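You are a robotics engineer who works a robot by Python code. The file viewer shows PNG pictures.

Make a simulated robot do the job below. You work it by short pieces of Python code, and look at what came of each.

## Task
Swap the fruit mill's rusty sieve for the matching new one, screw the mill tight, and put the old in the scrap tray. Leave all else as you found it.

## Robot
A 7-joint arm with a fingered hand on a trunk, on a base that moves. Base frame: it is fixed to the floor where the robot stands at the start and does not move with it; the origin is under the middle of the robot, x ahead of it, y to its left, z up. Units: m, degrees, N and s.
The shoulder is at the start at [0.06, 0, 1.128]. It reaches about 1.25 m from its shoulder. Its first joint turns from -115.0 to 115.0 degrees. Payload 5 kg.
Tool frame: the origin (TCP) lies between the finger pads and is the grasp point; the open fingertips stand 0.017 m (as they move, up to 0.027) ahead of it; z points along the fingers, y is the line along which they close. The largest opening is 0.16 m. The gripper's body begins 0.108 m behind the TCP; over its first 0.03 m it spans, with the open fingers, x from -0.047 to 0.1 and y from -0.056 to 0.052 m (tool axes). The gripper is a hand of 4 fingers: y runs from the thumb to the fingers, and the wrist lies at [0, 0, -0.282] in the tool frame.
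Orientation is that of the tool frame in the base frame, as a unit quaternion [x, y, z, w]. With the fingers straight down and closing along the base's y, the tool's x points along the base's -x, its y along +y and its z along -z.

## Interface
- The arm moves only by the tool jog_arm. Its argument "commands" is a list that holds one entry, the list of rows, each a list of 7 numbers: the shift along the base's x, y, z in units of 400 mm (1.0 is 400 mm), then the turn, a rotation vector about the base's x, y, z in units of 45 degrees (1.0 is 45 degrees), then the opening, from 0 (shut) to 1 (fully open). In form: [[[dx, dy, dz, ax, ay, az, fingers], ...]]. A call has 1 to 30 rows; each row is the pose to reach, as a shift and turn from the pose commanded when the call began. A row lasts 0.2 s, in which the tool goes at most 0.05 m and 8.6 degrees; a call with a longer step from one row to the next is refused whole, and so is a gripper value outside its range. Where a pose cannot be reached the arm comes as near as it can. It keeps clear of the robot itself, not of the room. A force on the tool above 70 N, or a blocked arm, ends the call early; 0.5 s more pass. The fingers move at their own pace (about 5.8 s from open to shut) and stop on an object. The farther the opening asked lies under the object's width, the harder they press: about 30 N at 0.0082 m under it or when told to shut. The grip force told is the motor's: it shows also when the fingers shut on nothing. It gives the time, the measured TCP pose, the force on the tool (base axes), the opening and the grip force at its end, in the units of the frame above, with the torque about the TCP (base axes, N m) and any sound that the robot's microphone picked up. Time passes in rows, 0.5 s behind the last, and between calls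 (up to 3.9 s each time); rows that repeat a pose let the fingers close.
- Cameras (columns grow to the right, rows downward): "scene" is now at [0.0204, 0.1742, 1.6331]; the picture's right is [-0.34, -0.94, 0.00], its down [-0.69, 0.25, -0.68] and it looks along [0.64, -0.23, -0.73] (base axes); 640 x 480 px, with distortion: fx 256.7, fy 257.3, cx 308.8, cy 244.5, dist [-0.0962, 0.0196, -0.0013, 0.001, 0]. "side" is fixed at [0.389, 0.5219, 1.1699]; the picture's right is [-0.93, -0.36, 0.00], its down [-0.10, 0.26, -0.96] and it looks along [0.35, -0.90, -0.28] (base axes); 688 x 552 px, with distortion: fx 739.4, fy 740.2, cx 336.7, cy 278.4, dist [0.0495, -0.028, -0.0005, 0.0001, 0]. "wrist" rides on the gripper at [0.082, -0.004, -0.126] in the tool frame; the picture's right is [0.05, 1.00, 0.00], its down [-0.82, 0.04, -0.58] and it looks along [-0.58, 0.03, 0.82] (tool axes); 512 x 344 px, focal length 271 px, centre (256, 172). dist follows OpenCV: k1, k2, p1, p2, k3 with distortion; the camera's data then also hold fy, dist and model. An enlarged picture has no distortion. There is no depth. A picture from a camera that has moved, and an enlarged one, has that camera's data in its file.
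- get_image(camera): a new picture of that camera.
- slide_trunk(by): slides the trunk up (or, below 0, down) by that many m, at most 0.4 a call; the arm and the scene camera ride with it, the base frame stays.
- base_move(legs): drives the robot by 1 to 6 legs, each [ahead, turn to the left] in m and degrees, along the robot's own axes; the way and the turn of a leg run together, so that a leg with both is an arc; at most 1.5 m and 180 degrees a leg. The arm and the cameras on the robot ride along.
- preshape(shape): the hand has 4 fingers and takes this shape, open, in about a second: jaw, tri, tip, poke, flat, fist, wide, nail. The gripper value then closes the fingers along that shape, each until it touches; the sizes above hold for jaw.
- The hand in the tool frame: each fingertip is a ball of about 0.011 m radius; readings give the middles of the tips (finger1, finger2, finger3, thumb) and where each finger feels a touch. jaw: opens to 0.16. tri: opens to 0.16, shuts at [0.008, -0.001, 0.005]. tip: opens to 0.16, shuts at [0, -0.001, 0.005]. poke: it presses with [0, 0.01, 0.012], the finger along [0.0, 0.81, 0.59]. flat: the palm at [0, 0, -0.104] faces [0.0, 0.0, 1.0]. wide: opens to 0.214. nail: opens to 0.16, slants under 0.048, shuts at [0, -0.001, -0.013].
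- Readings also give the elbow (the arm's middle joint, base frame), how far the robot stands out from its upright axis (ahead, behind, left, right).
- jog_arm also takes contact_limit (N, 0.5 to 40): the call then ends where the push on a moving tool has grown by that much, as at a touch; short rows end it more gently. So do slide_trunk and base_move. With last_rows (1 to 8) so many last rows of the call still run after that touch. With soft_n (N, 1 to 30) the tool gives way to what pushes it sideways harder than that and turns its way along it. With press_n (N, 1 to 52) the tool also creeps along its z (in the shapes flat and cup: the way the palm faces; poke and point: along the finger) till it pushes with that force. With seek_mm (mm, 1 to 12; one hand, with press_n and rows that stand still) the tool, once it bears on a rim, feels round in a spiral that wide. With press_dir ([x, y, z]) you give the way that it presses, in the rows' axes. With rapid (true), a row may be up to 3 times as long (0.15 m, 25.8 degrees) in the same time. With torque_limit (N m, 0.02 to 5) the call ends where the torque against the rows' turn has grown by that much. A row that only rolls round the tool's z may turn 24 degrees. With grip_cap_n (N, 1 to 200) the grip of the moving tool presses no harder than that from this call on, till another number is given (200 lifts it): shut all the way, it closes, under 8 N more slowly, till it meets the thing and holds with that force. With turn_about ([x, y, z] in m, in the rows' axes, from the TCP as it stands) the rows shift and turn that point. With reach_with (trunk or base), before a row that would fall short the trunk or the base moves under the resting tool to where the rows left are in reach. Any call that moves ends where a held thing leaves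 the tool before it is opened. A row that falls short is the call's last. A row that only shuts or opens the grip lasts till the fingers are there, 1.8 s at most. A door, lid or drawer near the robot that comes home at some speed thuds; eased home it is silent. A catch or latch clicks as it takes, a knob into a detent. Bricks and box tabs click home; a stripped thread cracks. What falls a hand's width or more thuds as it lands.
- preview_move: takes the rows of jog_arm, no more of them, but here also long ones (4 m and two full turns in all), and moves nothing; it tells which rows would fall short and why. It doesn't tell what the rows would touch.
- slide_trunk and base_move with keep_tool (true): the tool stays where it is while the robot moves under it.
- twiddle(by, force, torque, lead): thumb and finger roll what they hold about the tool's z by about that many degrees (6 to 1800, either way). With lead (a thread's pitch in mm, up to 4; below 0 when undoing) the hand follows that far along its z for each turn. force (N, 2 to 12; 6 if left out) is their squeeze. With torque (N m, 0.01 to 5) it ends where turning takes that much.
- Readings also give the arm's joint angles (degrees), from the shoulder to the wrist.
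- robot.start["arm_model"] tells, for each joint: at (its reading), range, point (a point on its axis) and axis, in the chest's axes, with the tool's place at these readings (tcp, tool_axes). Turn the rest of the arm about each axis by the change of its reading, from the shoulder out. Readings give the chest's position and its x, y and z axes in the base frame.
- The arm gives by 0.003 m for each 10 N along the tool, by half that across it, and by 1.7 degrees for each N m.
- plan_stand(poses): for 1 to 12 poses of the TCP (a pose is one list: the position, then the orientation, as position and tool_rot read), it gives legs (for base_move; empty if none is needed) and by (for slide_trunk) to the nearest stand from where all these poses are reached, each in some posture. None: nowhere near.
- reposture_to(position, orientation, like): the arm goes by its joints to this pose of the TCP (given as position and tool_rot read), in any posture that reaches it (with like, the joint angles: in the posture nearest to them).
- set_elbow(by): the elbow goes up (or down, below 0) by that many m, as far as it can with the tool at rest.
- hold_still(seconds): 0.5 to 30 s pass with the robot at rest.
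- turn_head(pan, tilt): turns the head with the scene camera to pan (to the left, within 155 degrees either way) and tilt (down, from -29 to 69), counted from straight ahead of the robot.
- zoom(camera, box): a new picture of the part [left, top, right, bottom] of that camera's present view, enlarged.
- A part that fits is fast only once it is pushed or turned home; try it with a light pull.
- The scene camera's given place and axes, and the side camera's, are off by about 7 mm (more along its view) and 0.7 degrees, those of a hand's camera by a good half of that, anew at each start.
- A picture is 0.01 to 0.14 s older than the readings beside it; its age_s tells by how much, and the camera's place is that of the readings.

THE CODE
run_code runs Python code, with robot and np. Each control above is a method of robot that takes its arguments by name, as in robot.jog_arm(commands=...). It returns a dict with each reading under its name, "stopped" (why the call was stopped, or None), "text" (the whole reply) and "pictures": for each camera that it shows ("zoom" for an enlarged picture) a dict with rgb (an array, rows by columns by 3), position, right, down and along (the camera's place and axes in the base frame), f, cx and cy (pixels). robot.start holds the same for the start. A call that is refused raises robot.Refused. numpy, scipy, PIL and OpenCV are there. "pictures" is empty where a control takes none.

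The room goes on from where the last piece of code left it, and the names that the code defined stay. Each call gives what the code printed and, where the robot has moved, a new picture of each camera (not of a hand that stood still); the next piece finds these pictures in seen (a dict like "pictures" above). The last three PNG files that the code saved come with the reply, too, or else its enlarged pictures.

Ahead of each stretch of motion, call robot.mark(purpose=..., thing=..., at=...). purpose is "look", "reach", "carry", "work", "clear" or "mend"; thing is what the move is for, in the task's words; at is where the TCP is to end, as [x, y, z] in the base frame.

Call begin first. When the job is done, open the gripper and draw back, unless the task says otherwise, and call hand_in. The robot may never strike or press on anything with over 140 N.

Request:
begin()

```text
The code runs in /workdir/runs/start0.
t: 0.0
position: [0.543, -0.2909, 1.089]
tool_rot: [-0.001, 1.0, 0.001, 0.0]
contact_force: [0.1, 0.0, 0.3]
torque: [0.04, -0.01, 0.03]
grip_width: 0.1601
grasp_force: 0.0
shape: jaw
fingertips: [[0.0299, 0.0908, 0.0065], [-0.0008, 0.0899, 0.0074], [-0.0309, 0.0898, 0.0074], [-0.0001, -0.0915, 0.0035]]
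joint angles: [48.3, 14.8, 20.1, 111.3, -6.2, 55.0, -115.3]
elbow: [0.1815, -0.111, 1.5995]
trunk travel left (down, up): [-0.483, 0.507]
robot x, y, heading: [0.0033, 0.0036, 0.1]
stands out: [0.609, 0.31, 0.35, 0.399]
chest position: [-0.0007, -0.0006, 1.1279]
chest axes: [[1.0, 0.0, -0.0001], [0.0, 1.0, 0.0001], [0.0001, -0.0001, 1.0]]
head pan, tilt: [-19.8, 46.9]
at 0 s; pictures: scene, wrist, side
```

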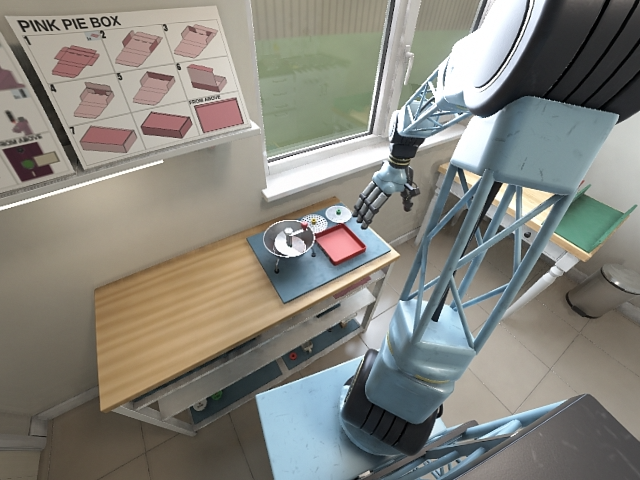

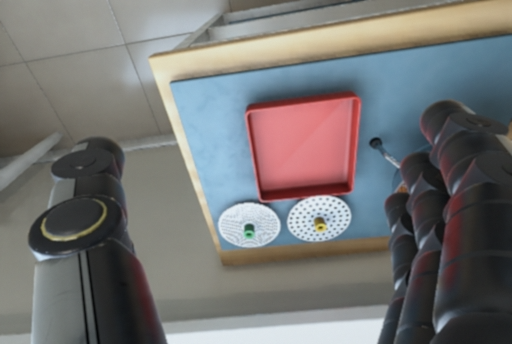

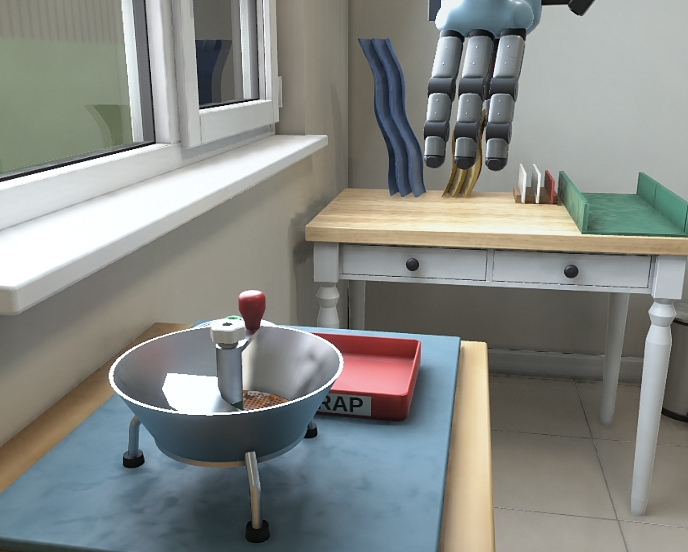

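```python
from PIL import Image
import json
print(robot.start.keys())
print(robot.start['arm_model'])
for k,v in robot.start['pictures'].items():
    print(k,{a:b for a,b in v.items() if a!='rgb'})
def sv(p,name,s=1):
    im=Image.fromarray(np.asarray(p['rgb']).astype(np.uint8))
    if s!=1: im=im.resize((int(im.width*s),int(im.height*s)),Image.LANCZOS)
    im.save(name)
z1=robot.zoom(camera='scene',box=[250,190,390,295])['pictures']['zoom']
z2=robot.zoom(camera='side',box=[90,270,370,550])['pictures']['zoom']
z3=robot.zoom(camera='wrist',box=[200,170,370,270])['pictures']['zoom']
for i,z in enumerate([z1,z2,z3]):
    print(z['rgb'].shape,{a:b for a,b in z.items() if a!='rgb'})
    sv(z,f'z{i}.png')
```

```text
dict_keys(['stopped', 'text', 't', 'position', 'tool_rot', 'contact_force', 'torque', 'grip_width', 'grasp_force', 'shape', 'fingertips', 'joint angles', 'elbow', 'trunk travel left (down, up)', 'robot x, y, heading', 'stands out', 'chest position', 'chest axes', 'head pan, tilt', 'pictures', 'arm_model'])
{'at': [48.33, 14.76, 20.08, 111.3, -6.16, 54.96, -115.32], 'range': [[-112.0, 112.0], [-18.0, 155.0], [-147.0, 147.0], [2.0, 147.0], [-164.0, 164.0], [-115.0, 115.0], [-172.0, 172.0]], 'point': [[0.0599, 0.0001, -0.0999], [0.0599, 0.0001, 0.0001], [0.0853, -0.0284, 0.1449], [0.1816, -0.1143, 0.4725], [0.311, -0.1807, 0.423], [0.5429, -0.2905, 0.2431], [0.5429, -0.2905, 0.1731]], 'axis': [[0.0001, -0.0001, -1.0], [0.747, 0.6648, 0.0], [0.1693, -0.1902, 0.967], [0.4808, 0.8724, 0.0874], [0.7401, -0.3504, -0.574], [0.4276, 0.904, -0.0004], [-0.0001, -0.0004, -1.0]], 'slides': [False, False, False, False, False, False, False], 'tcp': [0.5429, -0.2906, -0.0386], 'tool_axes': [[-1.0, 0.0, 0.0001], [0.0, 1.0, -0.0004], [-0.0001, -0.0004, -1.0]]}
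scene {'position': array([0.0204, 0.1742, 1.6331]), 'right': array([-0.3388, -0.9409,  0.    ]), 'down': array([-0.6868,  0.2474, -0.6834]), 'along': array([ 0.643 , -0.2315, -0.73  ]), 'f': 256.7, 'cx': 308.8, 'cy': 244.5, 'fy': 257.3, 'dist': array([-0.0962,  0.0196, -0.0013,  0.001 ,  0.    ]), 'model': 'radial', 'age_s': 0.043}
wrist {'position': array([ 0.4607, -0.2943,  1.2147]), 'right': array([-0.053 ,  0.9986, -0.0011]), 'down': array([0.8166, 0.044 , 0.5755]), 'along': array([ 0.5747,  0.0296, -0.8178]), 'f': 271.3, 'cx': 256.0, 'cy': 172.0, 'age_s': 0.037}
side {'position': array([0.389 , 0.5219, 1.1699]), 'right': array([-0.9313, -0.3642,  0.    ]), 'down': array([-0.1005,  0.2569, -0.9612]), 'along': array([ 0.3501, -0.8952, -0.2759]), 'f': 739.4, 'cx': 336.7, 'cy': 278.4, 'fy': 740.2, 'dist': array([ 0.0495, -0.028 , -0.0005,  0.0001,  0.    ]), 'model': 'radial', 'age_s': 0.072}
(480, 640, 3) {'position': array([0.0204, 0.1742, 1.6331]), 'right': array([-0.3388, -0.9409,  0.    ]), 'down': array([-0.6868,  0.2474, -0.6834]), 'along': array([ 0.643 , -0.2315, -0.73  ]), 'f': 1160.2, 'cx': 268.3, 'cy': 248.8, 'age_s': 0.043}
(548, 688, 3) {'position': array([0.389 , 0.5219, 1.1699]), 'right': array([-0.9313, -0.3642,  0.    ]), 'down': array([-0.1005,  0.2569, -0.9612]), 'along': array([ 0.3501, -0.8952, -0.2759]), 'f': 1456.2, 'cx': 552.8, 'cy': 16.4, 'age_s': 0.072}
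(344, 512, 3) {'position': array([ 0.4607, -0.2943,  1.2147]), 'right': array([-0.053 ,  0.9986, -0.0011]), 'down': array([0.8166, 0.044 , 0.5755]), 'along': array([ 0.5747,  0.0296, -0.8178]), 'f': 817.1, 'cx': 168.7, 'cy': 27.4, 'age_s': 0.037}
at 0 s; pictures: z0.png, z1.png, z2.png
```

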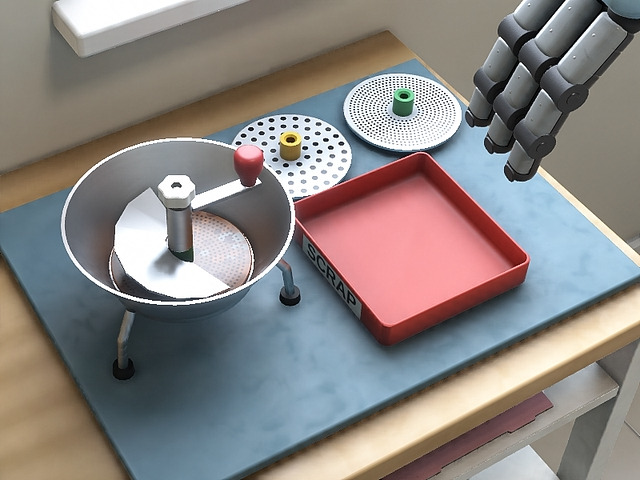

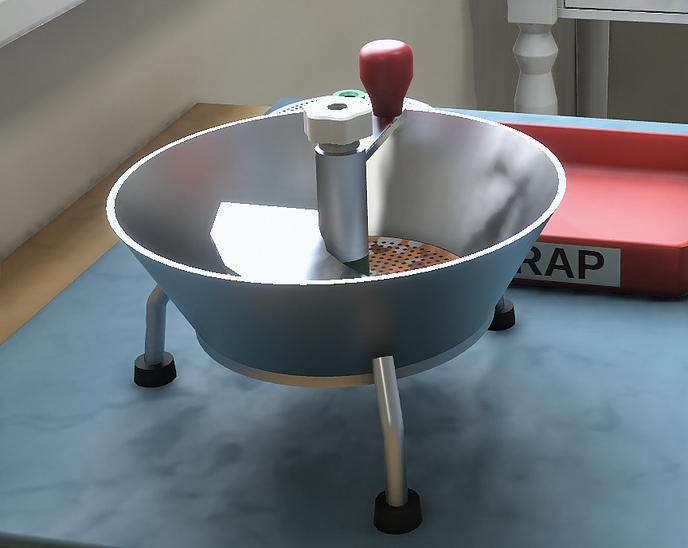

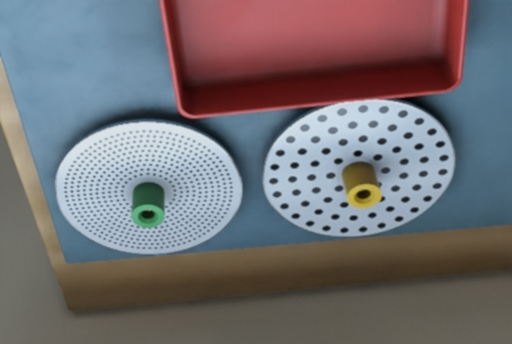

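```python
z4=robot.zoom(camera='scene',box=[258,212,322,260])['pictures']['zoom']
z5=robot.zoom(camera='side',box=[185,280,295,368])['pictures']['zoom']
z6=robot.zoom(camera='side',box=[190,345,300,433])['pictures']['zoom']
for i,z in enumerate([z4,z5,z6]):
    print(z['rgb'].shape,{a:b for a,b in z.items() if a!='rgb'})
    sv(z,f'z{i}.png',1.5)
```

```text
(480, 640, 3) {'position': array([0.0204, 0.1742, 1.6331]), 'right': array([-0.3388, -0.9409,  0.    ]), 'down': array([-0.6868,  0.2474, -0.6834]), 'along': array([ 0.643 , -0.2315, -0.73  ]), 'f': 2552.6, 'cx': 508.1, 'cy': 324.5, 'age_s': 0.043}
(548, 688, 3) {'position': array([0.389 , 0.5219, 1.1699]), 'right': array([-0.9313, -0.3642,  0.    ]), 'down': array([-0.1005,  0.2569, -0.9612]), 'along': array([ 0.3501, -0.8952, -0.2759]), 'f': 4614.2, 'cx': 946.3, 'cy': -10.3, 'age_s': 0.072}
(548, 688, 3) {'position': array([0.389 , 0.5219, 1.1699]), 'right': array([-0.9313, -0.3642,  0.    ]), 'down': array([-0.1005,  0.2569, -0.9612]), 'along': array([ 0.3501, -0.8952, -0.2759]), 'f': 4614.2, 'cx': 914.8, 'cy': -414.4, 'age_s': 0.072}
at 0 s; pictures: z0.png, z1.png, z2.png
```

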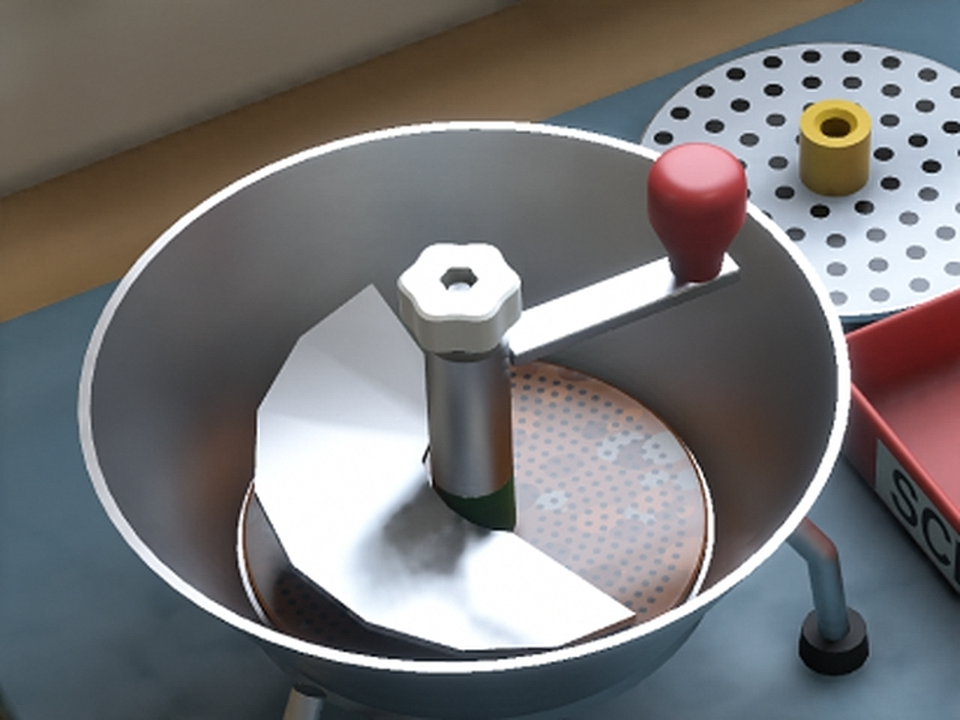

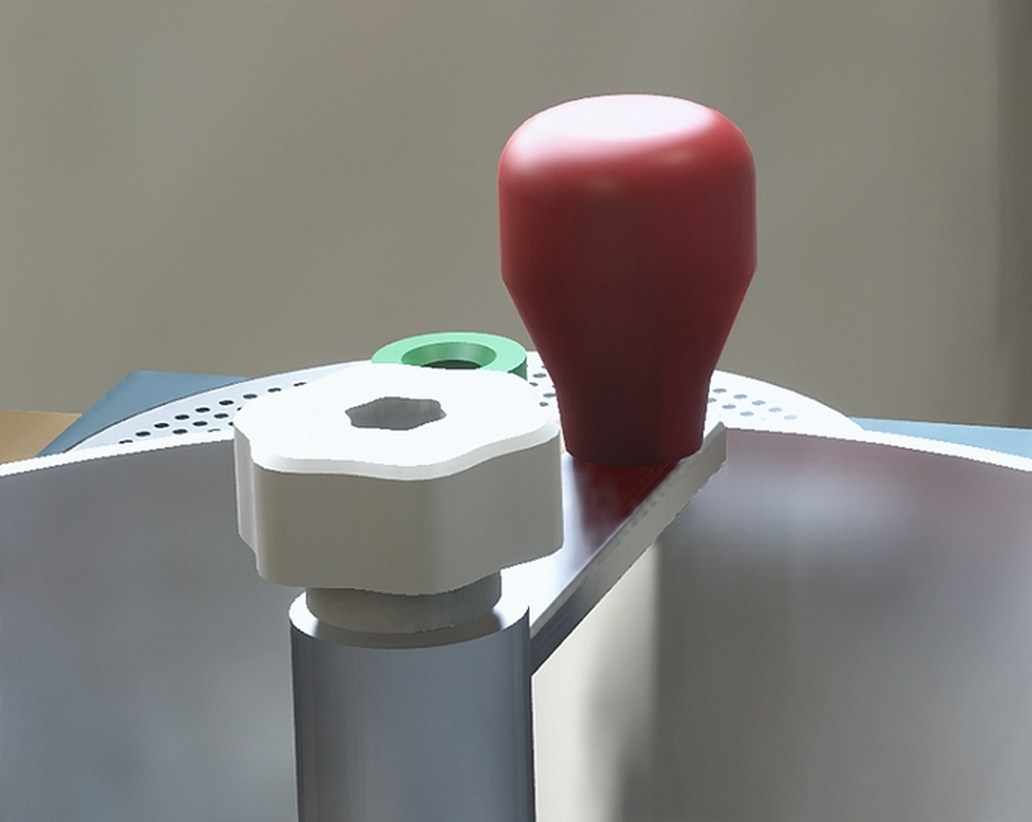

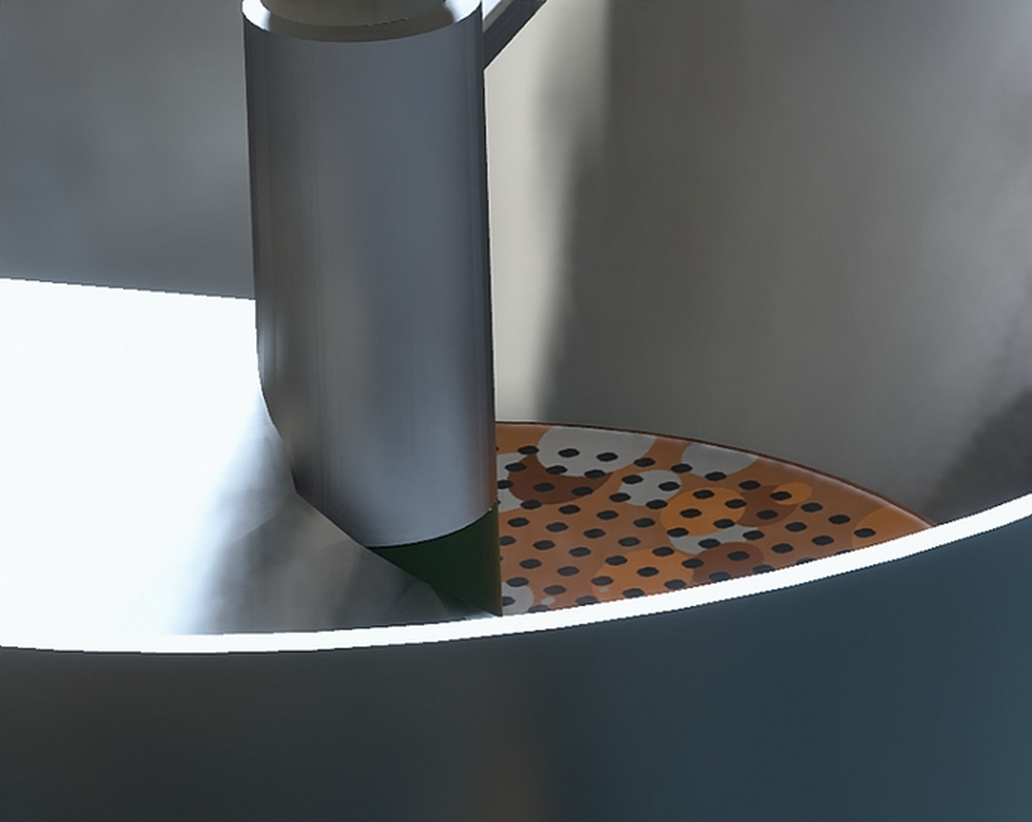

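```python
z7=robot.zoom(camera='scene',box=[170,280,380,437])['pictures']['zoom']
z8=robot.zoom(camera='scene',box=[296,194,360,242])['pictures']['zoom']
z9=robot.zoom(camera='scene',box=[230,180,410,315])['pictures']['zoom']
for i,z in enumerate([z7,z8,z9]):
    print(z['rgb'].shape,{a:b for a,b in z.items() if a!='rgb'})
    sv(z,f'z{i}.png',1.5)
```

```text
(480, 640, 3) {'position': array([0.0204, 0.1742, 1.6331]), 'right': array([-0.3388, -0.9409,  0.    ]), 'down': array([-0.6868,  0.2474, -0.6834]), 'along': array([ 0.643 , -0.2315, -0.73  ]), 'f': 709.6, 'cx': 424.5, 'cy': -98.6, 'age_s': 0.043}
(480, 640, 3) {'position': array([0.0204, 0.1742, 1.6331]), 'right': array([-0.3388, -0.9409,  0.    ]), 'down': array([-0.6868,  0.2474, -0.6834]), 'along': array([ 0.643 , -0.2315, -0.73  ]), 'f': 2552.6, 'cx': 127.9, 'cy': 503.8, 'age_s': 0.043}
(480, 640, 3) {'position': array([0.0204, 0.1742, 1.6331]), 'right': array([-0.3388, -0.9409,  0.    ]), 'down': array([-0.6868,  0.2474, -0.6834]), 'along': array([ 0.643 , -0.2315, -0.73  ]), 'f': 894.4, 'cx': 279.5, 'cy': 228.8, 'age_s': 0.043}
at 0 s; pictures: z0.png, z1.png, z2.png
```

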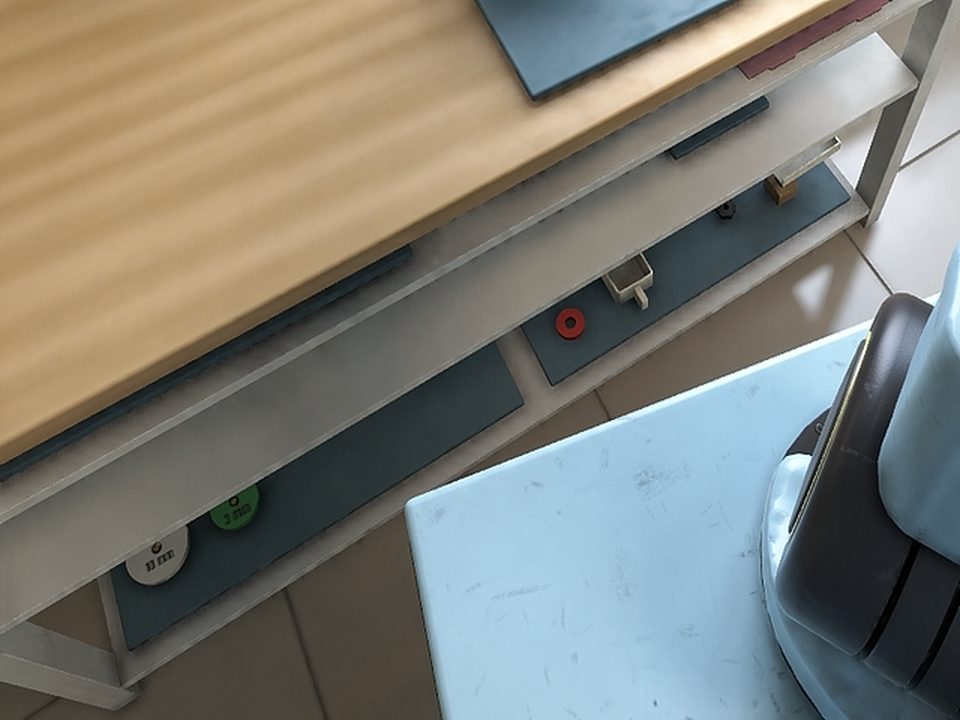

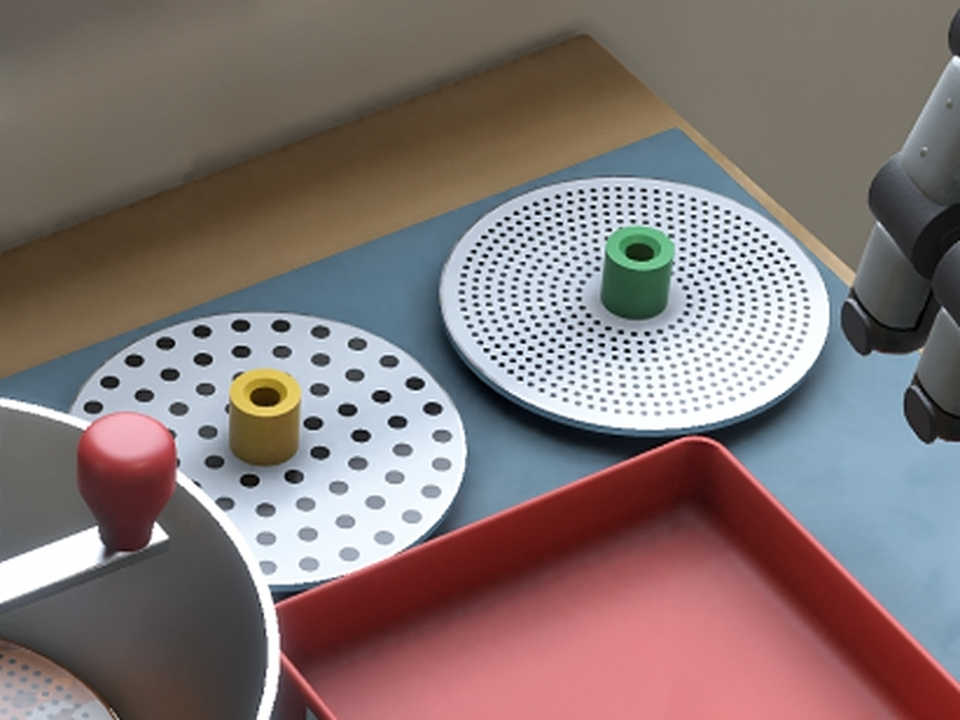

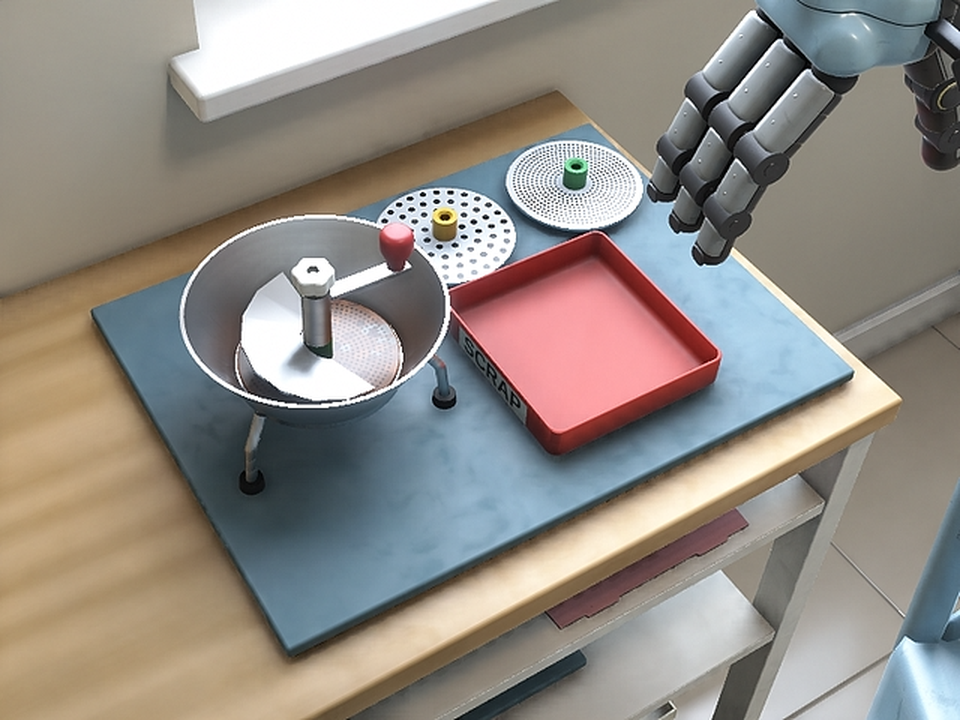

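```python
import cv2
from scipy.spatial.transform import Rotation as Rot
from scipy.optimize import least_squares
np.set_printoptions(precision=4,suppress=True,linewidth=150)
def ray(p,u,v,s=1):
    if s!=1: u=(u+.5)/s-.5; v=(v+.5)/s-.5
    if 'dist' in p:
        K=np.array([[p['f'],0,p['cx']],[0,p['fy'],p['cy']],[0,0,1]])
        x,y=cv2.undistortPoints(np.array([[[u,v]]],float),K,np.array(p['dist']))[0,0]
    else: x=(u-p['cx'])/p['f']; y=(v-p['cy'])/p['f']
    d=p['along']+x*p['right']+y*p['down']
    return np.array(p['position']),d/np.linalg.norm(d)
def tri(*rs):
    A=np.zeros((3,3));b=np.zeros(3)
    for o,d in rs:
        M=np.eye(3)-np.outer(d,d);A+=M;b+=M@o
    X=np.linalg.solve(A,b)
    return X,[round(float(np.linalg.norm(np.cross(X-o,d))),4) for o,d in rs]
def onz(r,z): o,d=r; return o+d*(z-o[2])/d[2]
def proj(p,X):
    d=np.array(X)-p['position'];x=d@p['right']/(d@p['along']);y=d@p['down']/(d@p['along'])
    if 'dist' in p:
        k1,k2,p1,p2,k3=p['dist'];r2=x*x+y*y;q=1+k1*r2+k2*r2*r2
        x,y=x*q+2*p1*x*y+p2*(r2+2*x*x),y*q+p1*(r2+2*y*y)+2*p2*x*y
    return np.array([p['cx']+p['f']*x,p['cy']+p.get('fy',p['f'])*y])
S0=robot.start['pictures']
print('nut',tri(ray(z4,459,277,1.5),ray(z5,395,412,1.5)))
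print('knob',tri(ray(z4,698,165,1.5),ray(z5,627,118,1.5)))
print('green',tri(ray(z8,639,248,1.5),ray(z5,449,354,1.5),ray(z3,148,214)))
print('yellow',tri(ray(z8,265,392,1.5),ray(z3,364,195)))
print('mat near-right',tri(ray(z9,853,371,1.5),ray(S0['side'],460,337),ray(S0['wrist'],170,82)))
print('mat far-right',tri(ray(z8,677,128,1.5),ray(z5,131,372,1.5),ray(z3,65,263)))
print('table near-right',tri(ray(z9,902,399,1.5),ray(S0['side'],486,342),ray(S0['wrist'],149,57)))
print('foot',tri(ray(z9,251,480,1.5),ray(z2,397,500)))
zs=robot.zoom(camera='side',box=[400,70,540,182])['pictures']['zoom']
zc=robot.zoom(camera='scene',box=[345,170,429,233])['pictures']['zoom']
sv(zs,'z0.png',1.5);sv(zc,'z1.png',1.5);sv(S0['wrist'],'z2.png',2)
```

```text
nut (array([0.6927, 0.0102, 0.9662]), [0.0064, 0.0064])
knob (array([ 0.7044, -0.0572,  0.9731]), [0.0064, 0.0064])
green (array([ 0.8575, -0.2841,  0.8554]), [0.0073, 0.0074, 0.0032])
yellow (array([ 0.8472, -0.1479,  0.8468]), [0.0021, 0.0021])
mat near-right (array([ 0.5822, -0.4079,  0.822 ]), [0.0059, 0.0074, 0.0047])
mat far-right (array([ 0.9468, -0.3419,  0.8234]), [0.0073, 0.0081, 0.0039])
table near-right (array([ 0.5523, -0.4375,  0.8085]), [0.005, 0.0075, 0.0048])
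foot (array([0.6274, 0.087 , 0.8372]), [0.0046, 0.0046])
at 0 s; pictures: z0.png, z1.png, z2.png
```

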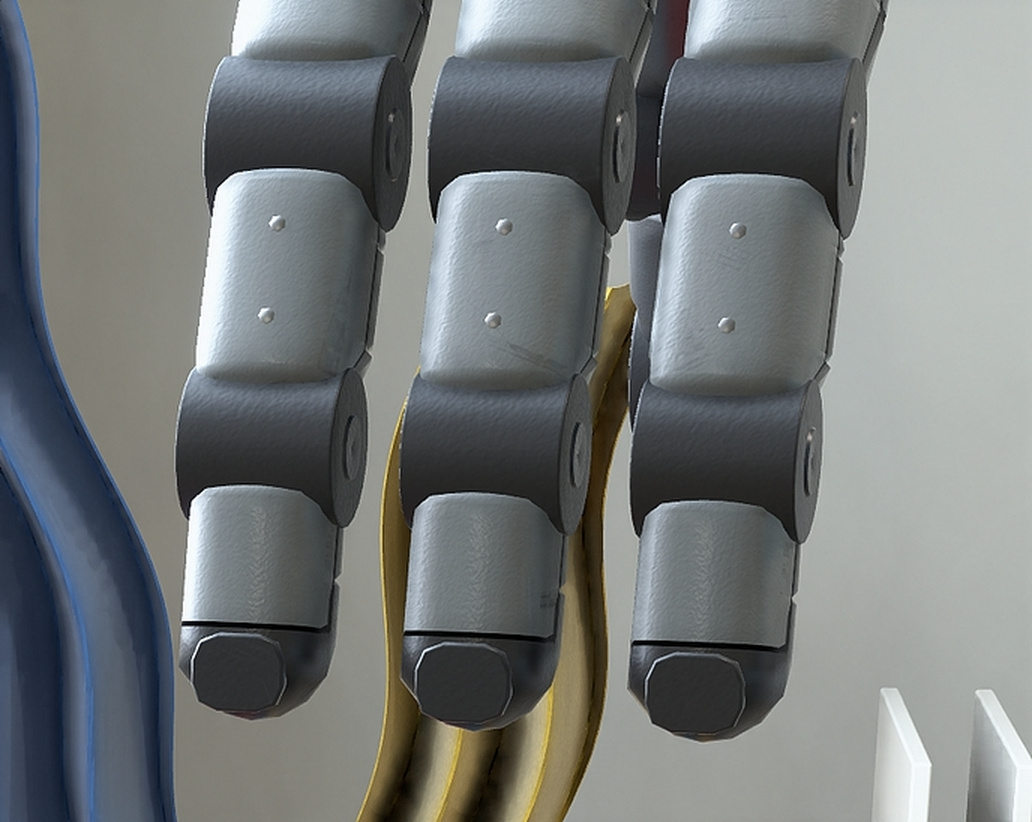

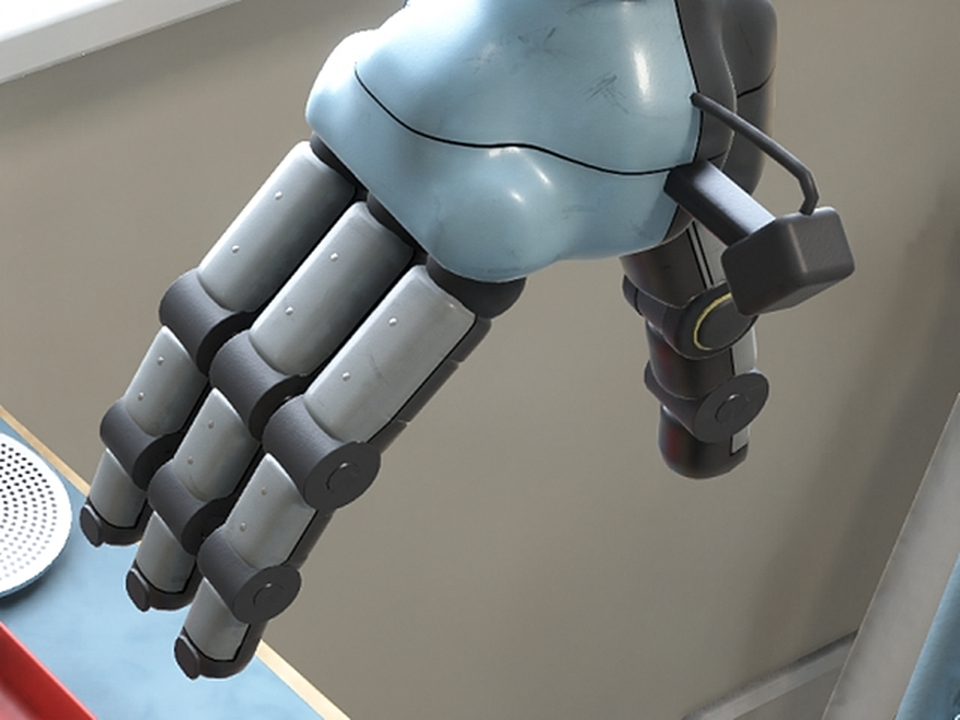

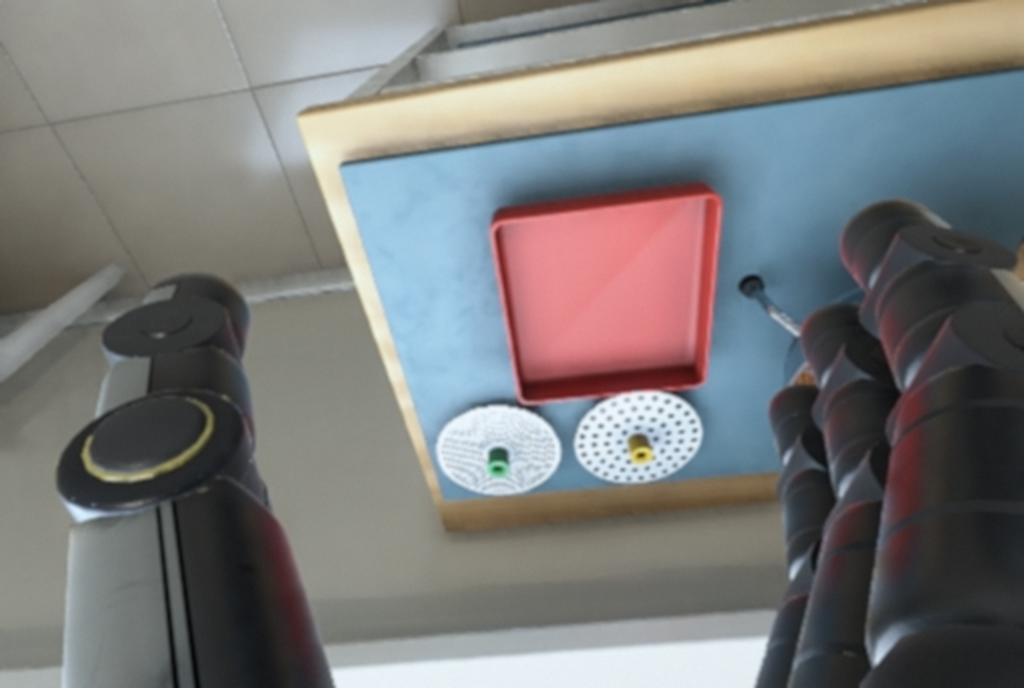

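```python
CAL={'scene':np.zeros(6),'side':np.zeros(6),'wrist':np.zeros(6)}
def cor(p,cam,c=None):
    c=CAL[cam] if c is None else c
    B=np.array([p['right'],p['down'],p['along']]).T
    B2=B@Rot.from_rotvec(c[:3]).as_matrix()
    q={k:v for k,v in p.items()}
    q['right'],q['down'],q['along']=B2.T
    q['position']=np.array(p['position'])+B@c[3:]
    return q
def tips(r):
    R=Rot.from_quat(r['tool_rot']);return np.array(r['position'])+R.apply(np.array(r['fingertips']))
OBS=[];KNOWN={}
def ob(name,cam,p,u,v,s=1,sig=0.0007):
    OBS.append((name,cam,{k:w for k,w in p.items() if k!='rgb'},u,v,s,sig))
T=tips(robot.start)
for i,n in enumerate(['f1','f2','f3','th']): KNOWN[n+'_0']=T[i]
ob('f3_0','side',zs,258,642,1.5,.001);ob('f2_0','side',zs,480.5,651,1.5,.001);ob('f1_0','side',zs,711,660,1.5,.001)
for n,u,v in [('f3',118,509),('f2',164,571),('f1',220,639),('th',702,436)]: ob(n+'_0','scene',zc,u,v,1.5,.001)
for n,u,v in [('f3',797,414),('f2',838,343),('f1',893,252),('th',195,322)]: ob(n+'_0','wrist',S0['wrist'],u,v,2,.0015)
ob('nut','scene',z4,459,277,1.5);ob('nut','side',z5,395,412,1.5)
ob('knob','scene',z4,698,165,1.5,.0015);ob('knob','side',z5,627,118,1.5,.0015)
ob('green','scene',z8,639,248,1.5);ob('green','side',z5,449,354,1.5);ob('green','wrist',z3,148,214)
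ob('yellow','scene',z8,265,392,1.5);ob('yellow','wrist',z3,364,195)
ob('matNR','scene',z9,853,371,1.5,.0015);ob('matNR','side',S0['side'],460,337,1,.0015);ob('matNR','wrist',S0['wrist'],341,165,2,.0015)
ob('matFR','scene',z8,677,128,1.5,.001);ob('matFR','side',z5,131,372,1.5,.001);ob('matFR','wrist',z3,65,263,1,.001)
ob('tabNR','scene',z9,902,399,1.5,.002);ob('tabNR','side',S0['side'],486,342,1,.002);ob('tabNR','wrist',S0['wrist'],298,116,2,.002)
ob('foot1','scene',z9,251,478,1.5,.0015);ob('foot1','side',z2,397,500,1,.0015)
ob('foot2','scene',z4,833,632,1.5,.001);ob('foot2','wrist',S0['wrist'],752,288,2,.0015);ob('foot2','side',z2,499,306,1,.002)
def solve(verbose=True):
    global PTS
    names=sorted({o[0] for o in OBS}-set(KNOWN))
    X0=[tri(*[ray(cor(o[2],o[1]),o[3],o[4],o[5]) for o in OBS if o[0]==n])[0] for n in names]
    cams=['scene','side','wrist']
    def f(x):
        C={c:x[6*i:6*i+6] for i,c in enumerate(cams)}
        P=dict(KNOWN);P.update({n:x[18+3*i:21+3*i] for i,n in enumerate(names)})
        r=[]
        for n,c,p,u,v,s,sig in OBS:
            o,d=ray(cor(p,c,C[c]),u,v,s);r+=list(np.cross(P[n]-o,d)/sig)
        for c in cams:
            k=.6 if c=='wrist' else 1
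            r+=list(C[c][:3]/np.radians(.5*k))+list(C[c][3:]/(np.array([.005,.005,.008])*k))
        return np.array(r)
    s=least_squares(f,np.concatenate([CAL[c] for c in cams]+X0),x_scale=.01)
    cov=np.linalg.inv(s.jac.T@s.jac);sd=np.sqrt(np.diag(cov))
    for i,c in enumerate(cams):
        CAL[c]=s.x[6*i:6*i+6]
        if verbose: print(c,np.degrees(CAL[c][:3]),CAL[c][3:])
    PTS={n:s.x[18+3*i:21+3*i] for i,n in enumerate(names)}
    if verbose:
        for i,n in enumerate(names): print(n,PTS[n],sd[18+3*i:21+3*i])
        print([(o[0],o[1],round(float(np.linalg.norm(s.fun[3*i:3*i+3])*o[6]*1000),1)) for i,o in enumerate(OBS)])
solve()
```

```text
scene [-0.1425  0.3474 -0.3941] [0.0065 0.0024 0.0047]
side [ 0.0472 -0.2102 -0.175 ] [-0.0028  0.0008  0.001 ]
wrist [ 0.0953 -0.1947  0.1408] [-0.0045 -0.0038  0.0011]
foot1 [0.6361 0.0728 0.8217] [0.0028 0.0026 0.0036]
foot2 [ 0.6653 -0.0933  0.8221] [0.002  0.0016 0.0025]
green [ 0.8626 -0.2936  0.8473] [0.0028 0.0017 0.0025]
knob [ 0.7121 -0.0699  0.9635] [0.0026 0.0023 0.0023]
matFR [ 0.954  -0.3528  0.814 ] [0.0039 0.0023 0.0033]
matNR [ 0.5835 -0.418   0.8162] [0.0018 0.0022 0.0029]
nut [ 0.7003 -0.0019  0.9559] [0.0021 0.0018 0.002 ]
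tabNR [ 0.5537 -0.4485  0.8026] [0.002  0.0029 0.0035]
yellow [ 0.8369 -0.1571  0.8477] [0.0028 0.0015 0.0027]
[('f3_0', 'side', 0.1), ('f2_0', 'side', 0.3), ('f1_0', 'side', 0.4), ('f3_0', 'scene', 0.8), ('f2_0', 'scene', 1.2), ('f1_0', 'scene', 1.1), ('th_0', 'scene', 0.5), ('f3_0', 'wrist', 1.4), ('f2_0', 'wrist', 0.7), ('f1_0', 'wrist', 2.1), ('th_0', 'wrist', 0.6), ('nut', 'scene', 0.0), ('nut', 'side', 0.0), ('knob', 'scene', 0.0), ('knob', 'side', 0.0), ('green', 'scene', 0.3), ('green', 'side', 0.3), ('green', 'wrist', 0.4), ('yellow', 'scene', 0.1), ('yellow', 'wrist', 0.1), ('matNR', 'scene', 0.0), ('matNR', 'side', 0.1), ('matNR', 'wrist', 0.0), ('matFR', 'scene', 0.4), ('matFR', 'side', 0.3), ('matFR', 'wrist', 0.7), ('tabNR', 'scene', 0.6), ('tabNR', 'side', 0.3), ('tabNR', 'wrist', 0.9), ('foot1', 'scene', 0.2), ('foot1', 'side', 0.2), ('foot2', 'scene', 0.4), ('foot2', 'wrist', 0.6), ('foot2', 'side', 1.0)]
at 0 s; pictures: none, as the robot has not moved
```

```python
def R_(p,cam,u,v,s=1): return ray(cor(p,cam),u,v,s)
def axis_pt(r,xy):
    # nearest approach to the vertical axis at xy -> (z, signed distance)
    o,d=r;dh=d[:2]/np.linalg.norm(d[:2]);t=((np.array(xy)-o[:2])@dh)/np.linalg.norm(d[:2]);P=o+t*d
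    return round(P[2],4),round(float(dh[0]*(P[1]-xy[1])-dh[1]*(P[0]-xy[0])),4)
def on_cyl(r,xy,rad):
    o,d=r;a=d[:2]@d[:2];e=o[:2]-np.array(xy);b=2*e@d[:2];c=e@e-rad*rad;t=(-b-np.sqrt(b*b-4*a*c))/2/a;return o+t*d
ax=PTS['nut'][:2]
for n,(u,v) in dict(nutL=(234,430),nutR=(561,425),nutLb=(239,535),nutRb=(564,540),neckL=(307,605),neckR=(501,600),tubeL=(290,615),tubeR=(530,608),holeL=(345,412),holeR=(446,412)).items():
    print(n,axis_pt(R_(z5,'side',u,v,1.5),ax))
print('tube bottom',axis_pt(R_(z6,'side',497,503,1.5),ax),on_cyl(R_(z6,'side',390,547,1.5),ax,.011))
kx=PTS['knob'][:2]
for n,(u,v) in dict(kL=(498,175),kR=(755,170),kL2=(502,275),kR2=(757,265),kbL=(565,450),kbR=(702,447)).items():
    print(n,axis_pt(R_(z5,'side',u,v,1.5),kx))
print('rim',axis_pt(R_(z2,'side',107,208),ax),axis_pt(R_(z2,'side',567,180),ax))
def fitcirc(rs,z):
    P=np.array([onz(r,z)[:2] for r in rs]);A=np.c_[2*P,np.ones(len(P))];s=np.linalg.lstsq(A,(P**2).sum(1),rcond=None)[0]
    R=np.sqrt(s[2]+s[:2]@s[:2]);return s[:2],round(R,4),round(np.std(np.linalg.norm(P-s[:2],axis=1)),4)
rimA=[R_(z4,'scene',u,v,1.5) for u,v in [(84,410),(470,125),(845,385),(465,666),(200,600),(230,183),(740,580)]]
rimB=[R_(z2,'side',u,v) for u,v in [(110,208),(563,180),(320,282),(200,131),(480,250),(160,260),(500,128)]]
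for z in [.92,.925,.93,.935]: print(z,fitcirc(rimA,z),fitcirc(rimB,z))
sA=[R_(z4,'scene',u,v,1.5) for u,v in [(706,520),(245,540),(560,368),(650,415),(690,590),(268,618)]]
for z in [.86,.865,.87,.875]: print(z,fitcirc(sA,z))
gA=[R_(z8,'scene',u,v,1.5) for u,v in [(440,292),(620,177),(829,312),(650,430),(500,385),(760,218)]]
for z in [.82,.825,.83]: print('g',z,fitcirc(gA,z))
gx=PTS['green'][:2]
print(axis_pt(R_(z8,'scene',605,248,1.5),gx),axis_pt(R_(z8,'scene',674,250,1.5),gx),on_cyl(R_(z8,'scene',634,319,1.5),gx,.011))
print(axis_pt(R_(z5,'side',372,358,1.5),gx),axis_pt(R_(z5,'side',527,355,1.5),gx),axis_pt(R_(z5,'side',402,356,1.5),gx),axis_pt(R_(z5,'side',497,356,1.5),gx))
for a,b in [((597,231),(520,403)),((722,354),(492,213)),((555,436),(719,186))]:
    print('tray',tri(R_(z9,'scene',*a,1.5),R_(S0['wrist'],'wrist',*b,2)))
for a in [(91,309),(291,651)]: print('mat',onz(R_(z9,'scene',*a,1.5),.815))
print('blade top tip',tri(R_(z4,'scene',374,284,1.5),R_(z2,'side',221,202)))
print('blade low tip',onz(R_(z4,'scene',635,614,1.5),.87))
print('sill',onz(R_(z9,'scene',203,100,1.5),.95),onz(R_(z9,'scene',203,100,1.5),1.0))
```

```text
nutL (np.float64(0.9551), 0.0147)
nutR (np.float64(0.954), -0.0151)
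nutLb (np.float64(0.9449), 0.0147)
nutRb (np.float64(0.9427), -0.015)
neckL (np.float64(0.9376), 0.0088)
neckR (np.float64(0.937), -0.009)
tubeL (np.float64(0.9367), 0.0104)
tubeR (np.float64(0.9361), -0.0116)
holeL (np.float64(0.9562), 0.0045)
holeR (np.float64(0.9557), -0.0046)
tube bottom (np.float64(0.8854), -0.0113) [0.6938 0.007  0.8866]
kL (np.float64(0.958), 0.0131)
kR (np.float64(0.9576), -0.0128)
kL2 (np.float64(0.9474), 0.013)
kR2 (np.float64(0.9475), -0.0127)
kbL (np.float64(0.9283), 0.0073)
kbR (np.float64(0.928), -0.0066)
rim (np.float64(0.9212), 0.0993) (np.float64(0.922), -0.1005)
0.92 (array([ 0.7003, -0.0019]), np.float64(0.0988), np.float64(0.0008)) (array([ 0.702 , -0.0028]), np.float64(0.0986), np.float64(0.0011))
0.925 (array([ 0.6955, -0.0007]), np.float64(0.0981), np.float64(0.0008)) (array([0.6957, 0.0077]), np.float64(0.0966), np.float64(0.0011))
0.93 (array([0.6907, 0.0005]), np.float64(0.0974), np.float64(0.0008)) (array([0.6895, 0.0183]), np.float64(0.0946), np.float64(0.0011))
0.935 (array([0.6859, 0.0017]), np.float64(0.0967), np.float64(0.0008)) (array([0.6833, 0.0288]), np.float64(0.0926), np.float64(0.001))
0.86 (array([ 0.7033, -0.0025]), np.float64(0.0628), np.float64(0.0004))
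0.865 (array([ 0.6988, -0.0014]), np.float64(0.0624), np.float64(0.0004))
0.87 (array([ 0.6944, -0.0003]), np.float64(0.062), np.float64(0.0004))
0.875 (array([0.6899, 0.0008]), np.float64(0.0616), np.float64(0.0004))
g 0.82 (array([ 0.869 , -0.2977]), np.float64(0.0628), np.float64(0.0005))
g 0.825 (array([ 0.8638, -0.2948]), np.float64(0.0624), np.float64(0.0005))
g 0.83 (array([ 0.8585, -0.2919]), np.float64(0.062), np.float64(0.0005))
(np.float64(0.8462), 0.0105) (np.float64(0.8484), -0.0113) [ 0.8523 -0.2895  0.8274]
(np.float64(0.8474), 0.0111) (np.float64(0.8468), -0.0107) (np.float64(0.8474), 0.0069) (np.float64(0.8468), -0.0065)
tray (array([ 0.7807, -0.2773,  0.8425]), [0.0, 0.0])
tray (array([ 0.6035, -0.305 ,  0.8528]), [0.004, 0.004])
tray (array([ 0.5787, -0.1506,  0.8438]), [0.0027, 0.0027])
mat [0.8591 0.1536 0.815 ]
mat [0.4891 0.0843 0.815 ]
blade top tip (array([0.7568, 0.0079, 0.9054]), [0.0003, 0.0003])
blade low tip [ 0.65   -0.0306  0.87  ]
sill [0.9308 0.0246 0.95  ] [0.8637 0.0352 1.    ]
at 0 s; pictures: none, as the robot has not moved
```

```python
def ortho(p,cam,c,z,half,n=600):
    q=cor(p,cam);g=np.linspace(half,-half,n)
    X=np.stack([c[0]+g[:,None]+0*g[None,:],c[1]+g[None,:]+0*g[:,None],np.full((n,n),z)],-1)  # up = +x, left = +y
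    d=X-q['position'];w=d@q['along'];u=q['cx']+q['f']*(d@q['right'])/w;v=q['cy']+q['f']*(d@q['down'])/w
    return cv2.remap(np.asarray(p['rgb']).astype(np.uint8),u.astype(np.float32),v.astype(np.float32),cv2.INTER_CUBIC)
a=ortho(z4,'scene',ax,.9555,.025);b=ortho(z5,'side',ax,.9555,.025)
Image.fromarray(np.hstack([a,b])).save('o.png')
Image.fromarray(ortho(z9,'scene',(.7,-.12),.815,.35,900)).save('o2.png')
def Rz(yaw): return Rot.from_euler('z',yaw,degrees=True)*Rot.from_quat([0,1,0,0])
for yaw in [-60,-30,0,30,60,90]:
    r=robot.preview_move(commands=[[[ (0.7-.543)/.4,(.289)/.4,(1.0-1.089)/.4,0,0,yaw/45,.3]]])
    print(yaw,r['text'])
print(r.keys())
```

```text
-60 every row is in reach
fingertips at the last pose, as now bent (base frame): [[0.763, 0.069, 0.993], [0.778, 0.043, 0.993], [0.793, 0.017, 0.993], [0.62, -0.048, 0.996]]
-30 every row is in reach
fingertips at the last pose, as now bent (base frame): [[0.719, 0.091, 0.993], [0.745, 0.076, 0.993], [0.771, 0.061, 0.993], [0.654, -0.081, 0.996]]
0 every row is in reach
fingertips at the last pose, as now bent (base frame): [[0.67, 0.088, 0.993], [0.7, 0.088, 0.993], [0.73, 0.088, 0.993], [0.7, -0.094, 0.996]]
30 every row is in reach
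fingertips at the last pose, as now bent (base frame): [[0.629, 0.061, 0.993], [0.655, 0.076, 0.993], [0.681, 0.091, 0.993], [0.746, -0.081, 0.996]]
60 every row is in reach
fingertips at the last pose, as now bent (base frame): [[0.607, 0.017, 0.993], [0.622, 0.043, 0.993], [0.637, 0.069, 0.993], [0.78, -0.048, 0.996]]
90 every row is in reach
fingertips at the last pose, as now bent (base frame): [[0.61, -0.032, 0.993], [0.61, -0.002, 0.993], [0.61, 0.028, 0.993], [0.792, -0.002, 0.996]]
dict_keys(['stopped', 'text', 'every row is in reach', 'fingertips at the last pose, as now bent (base frame)', 'pictures'])
at 0 s; pictures: scene, wrist, side, o.png, o2.png
```

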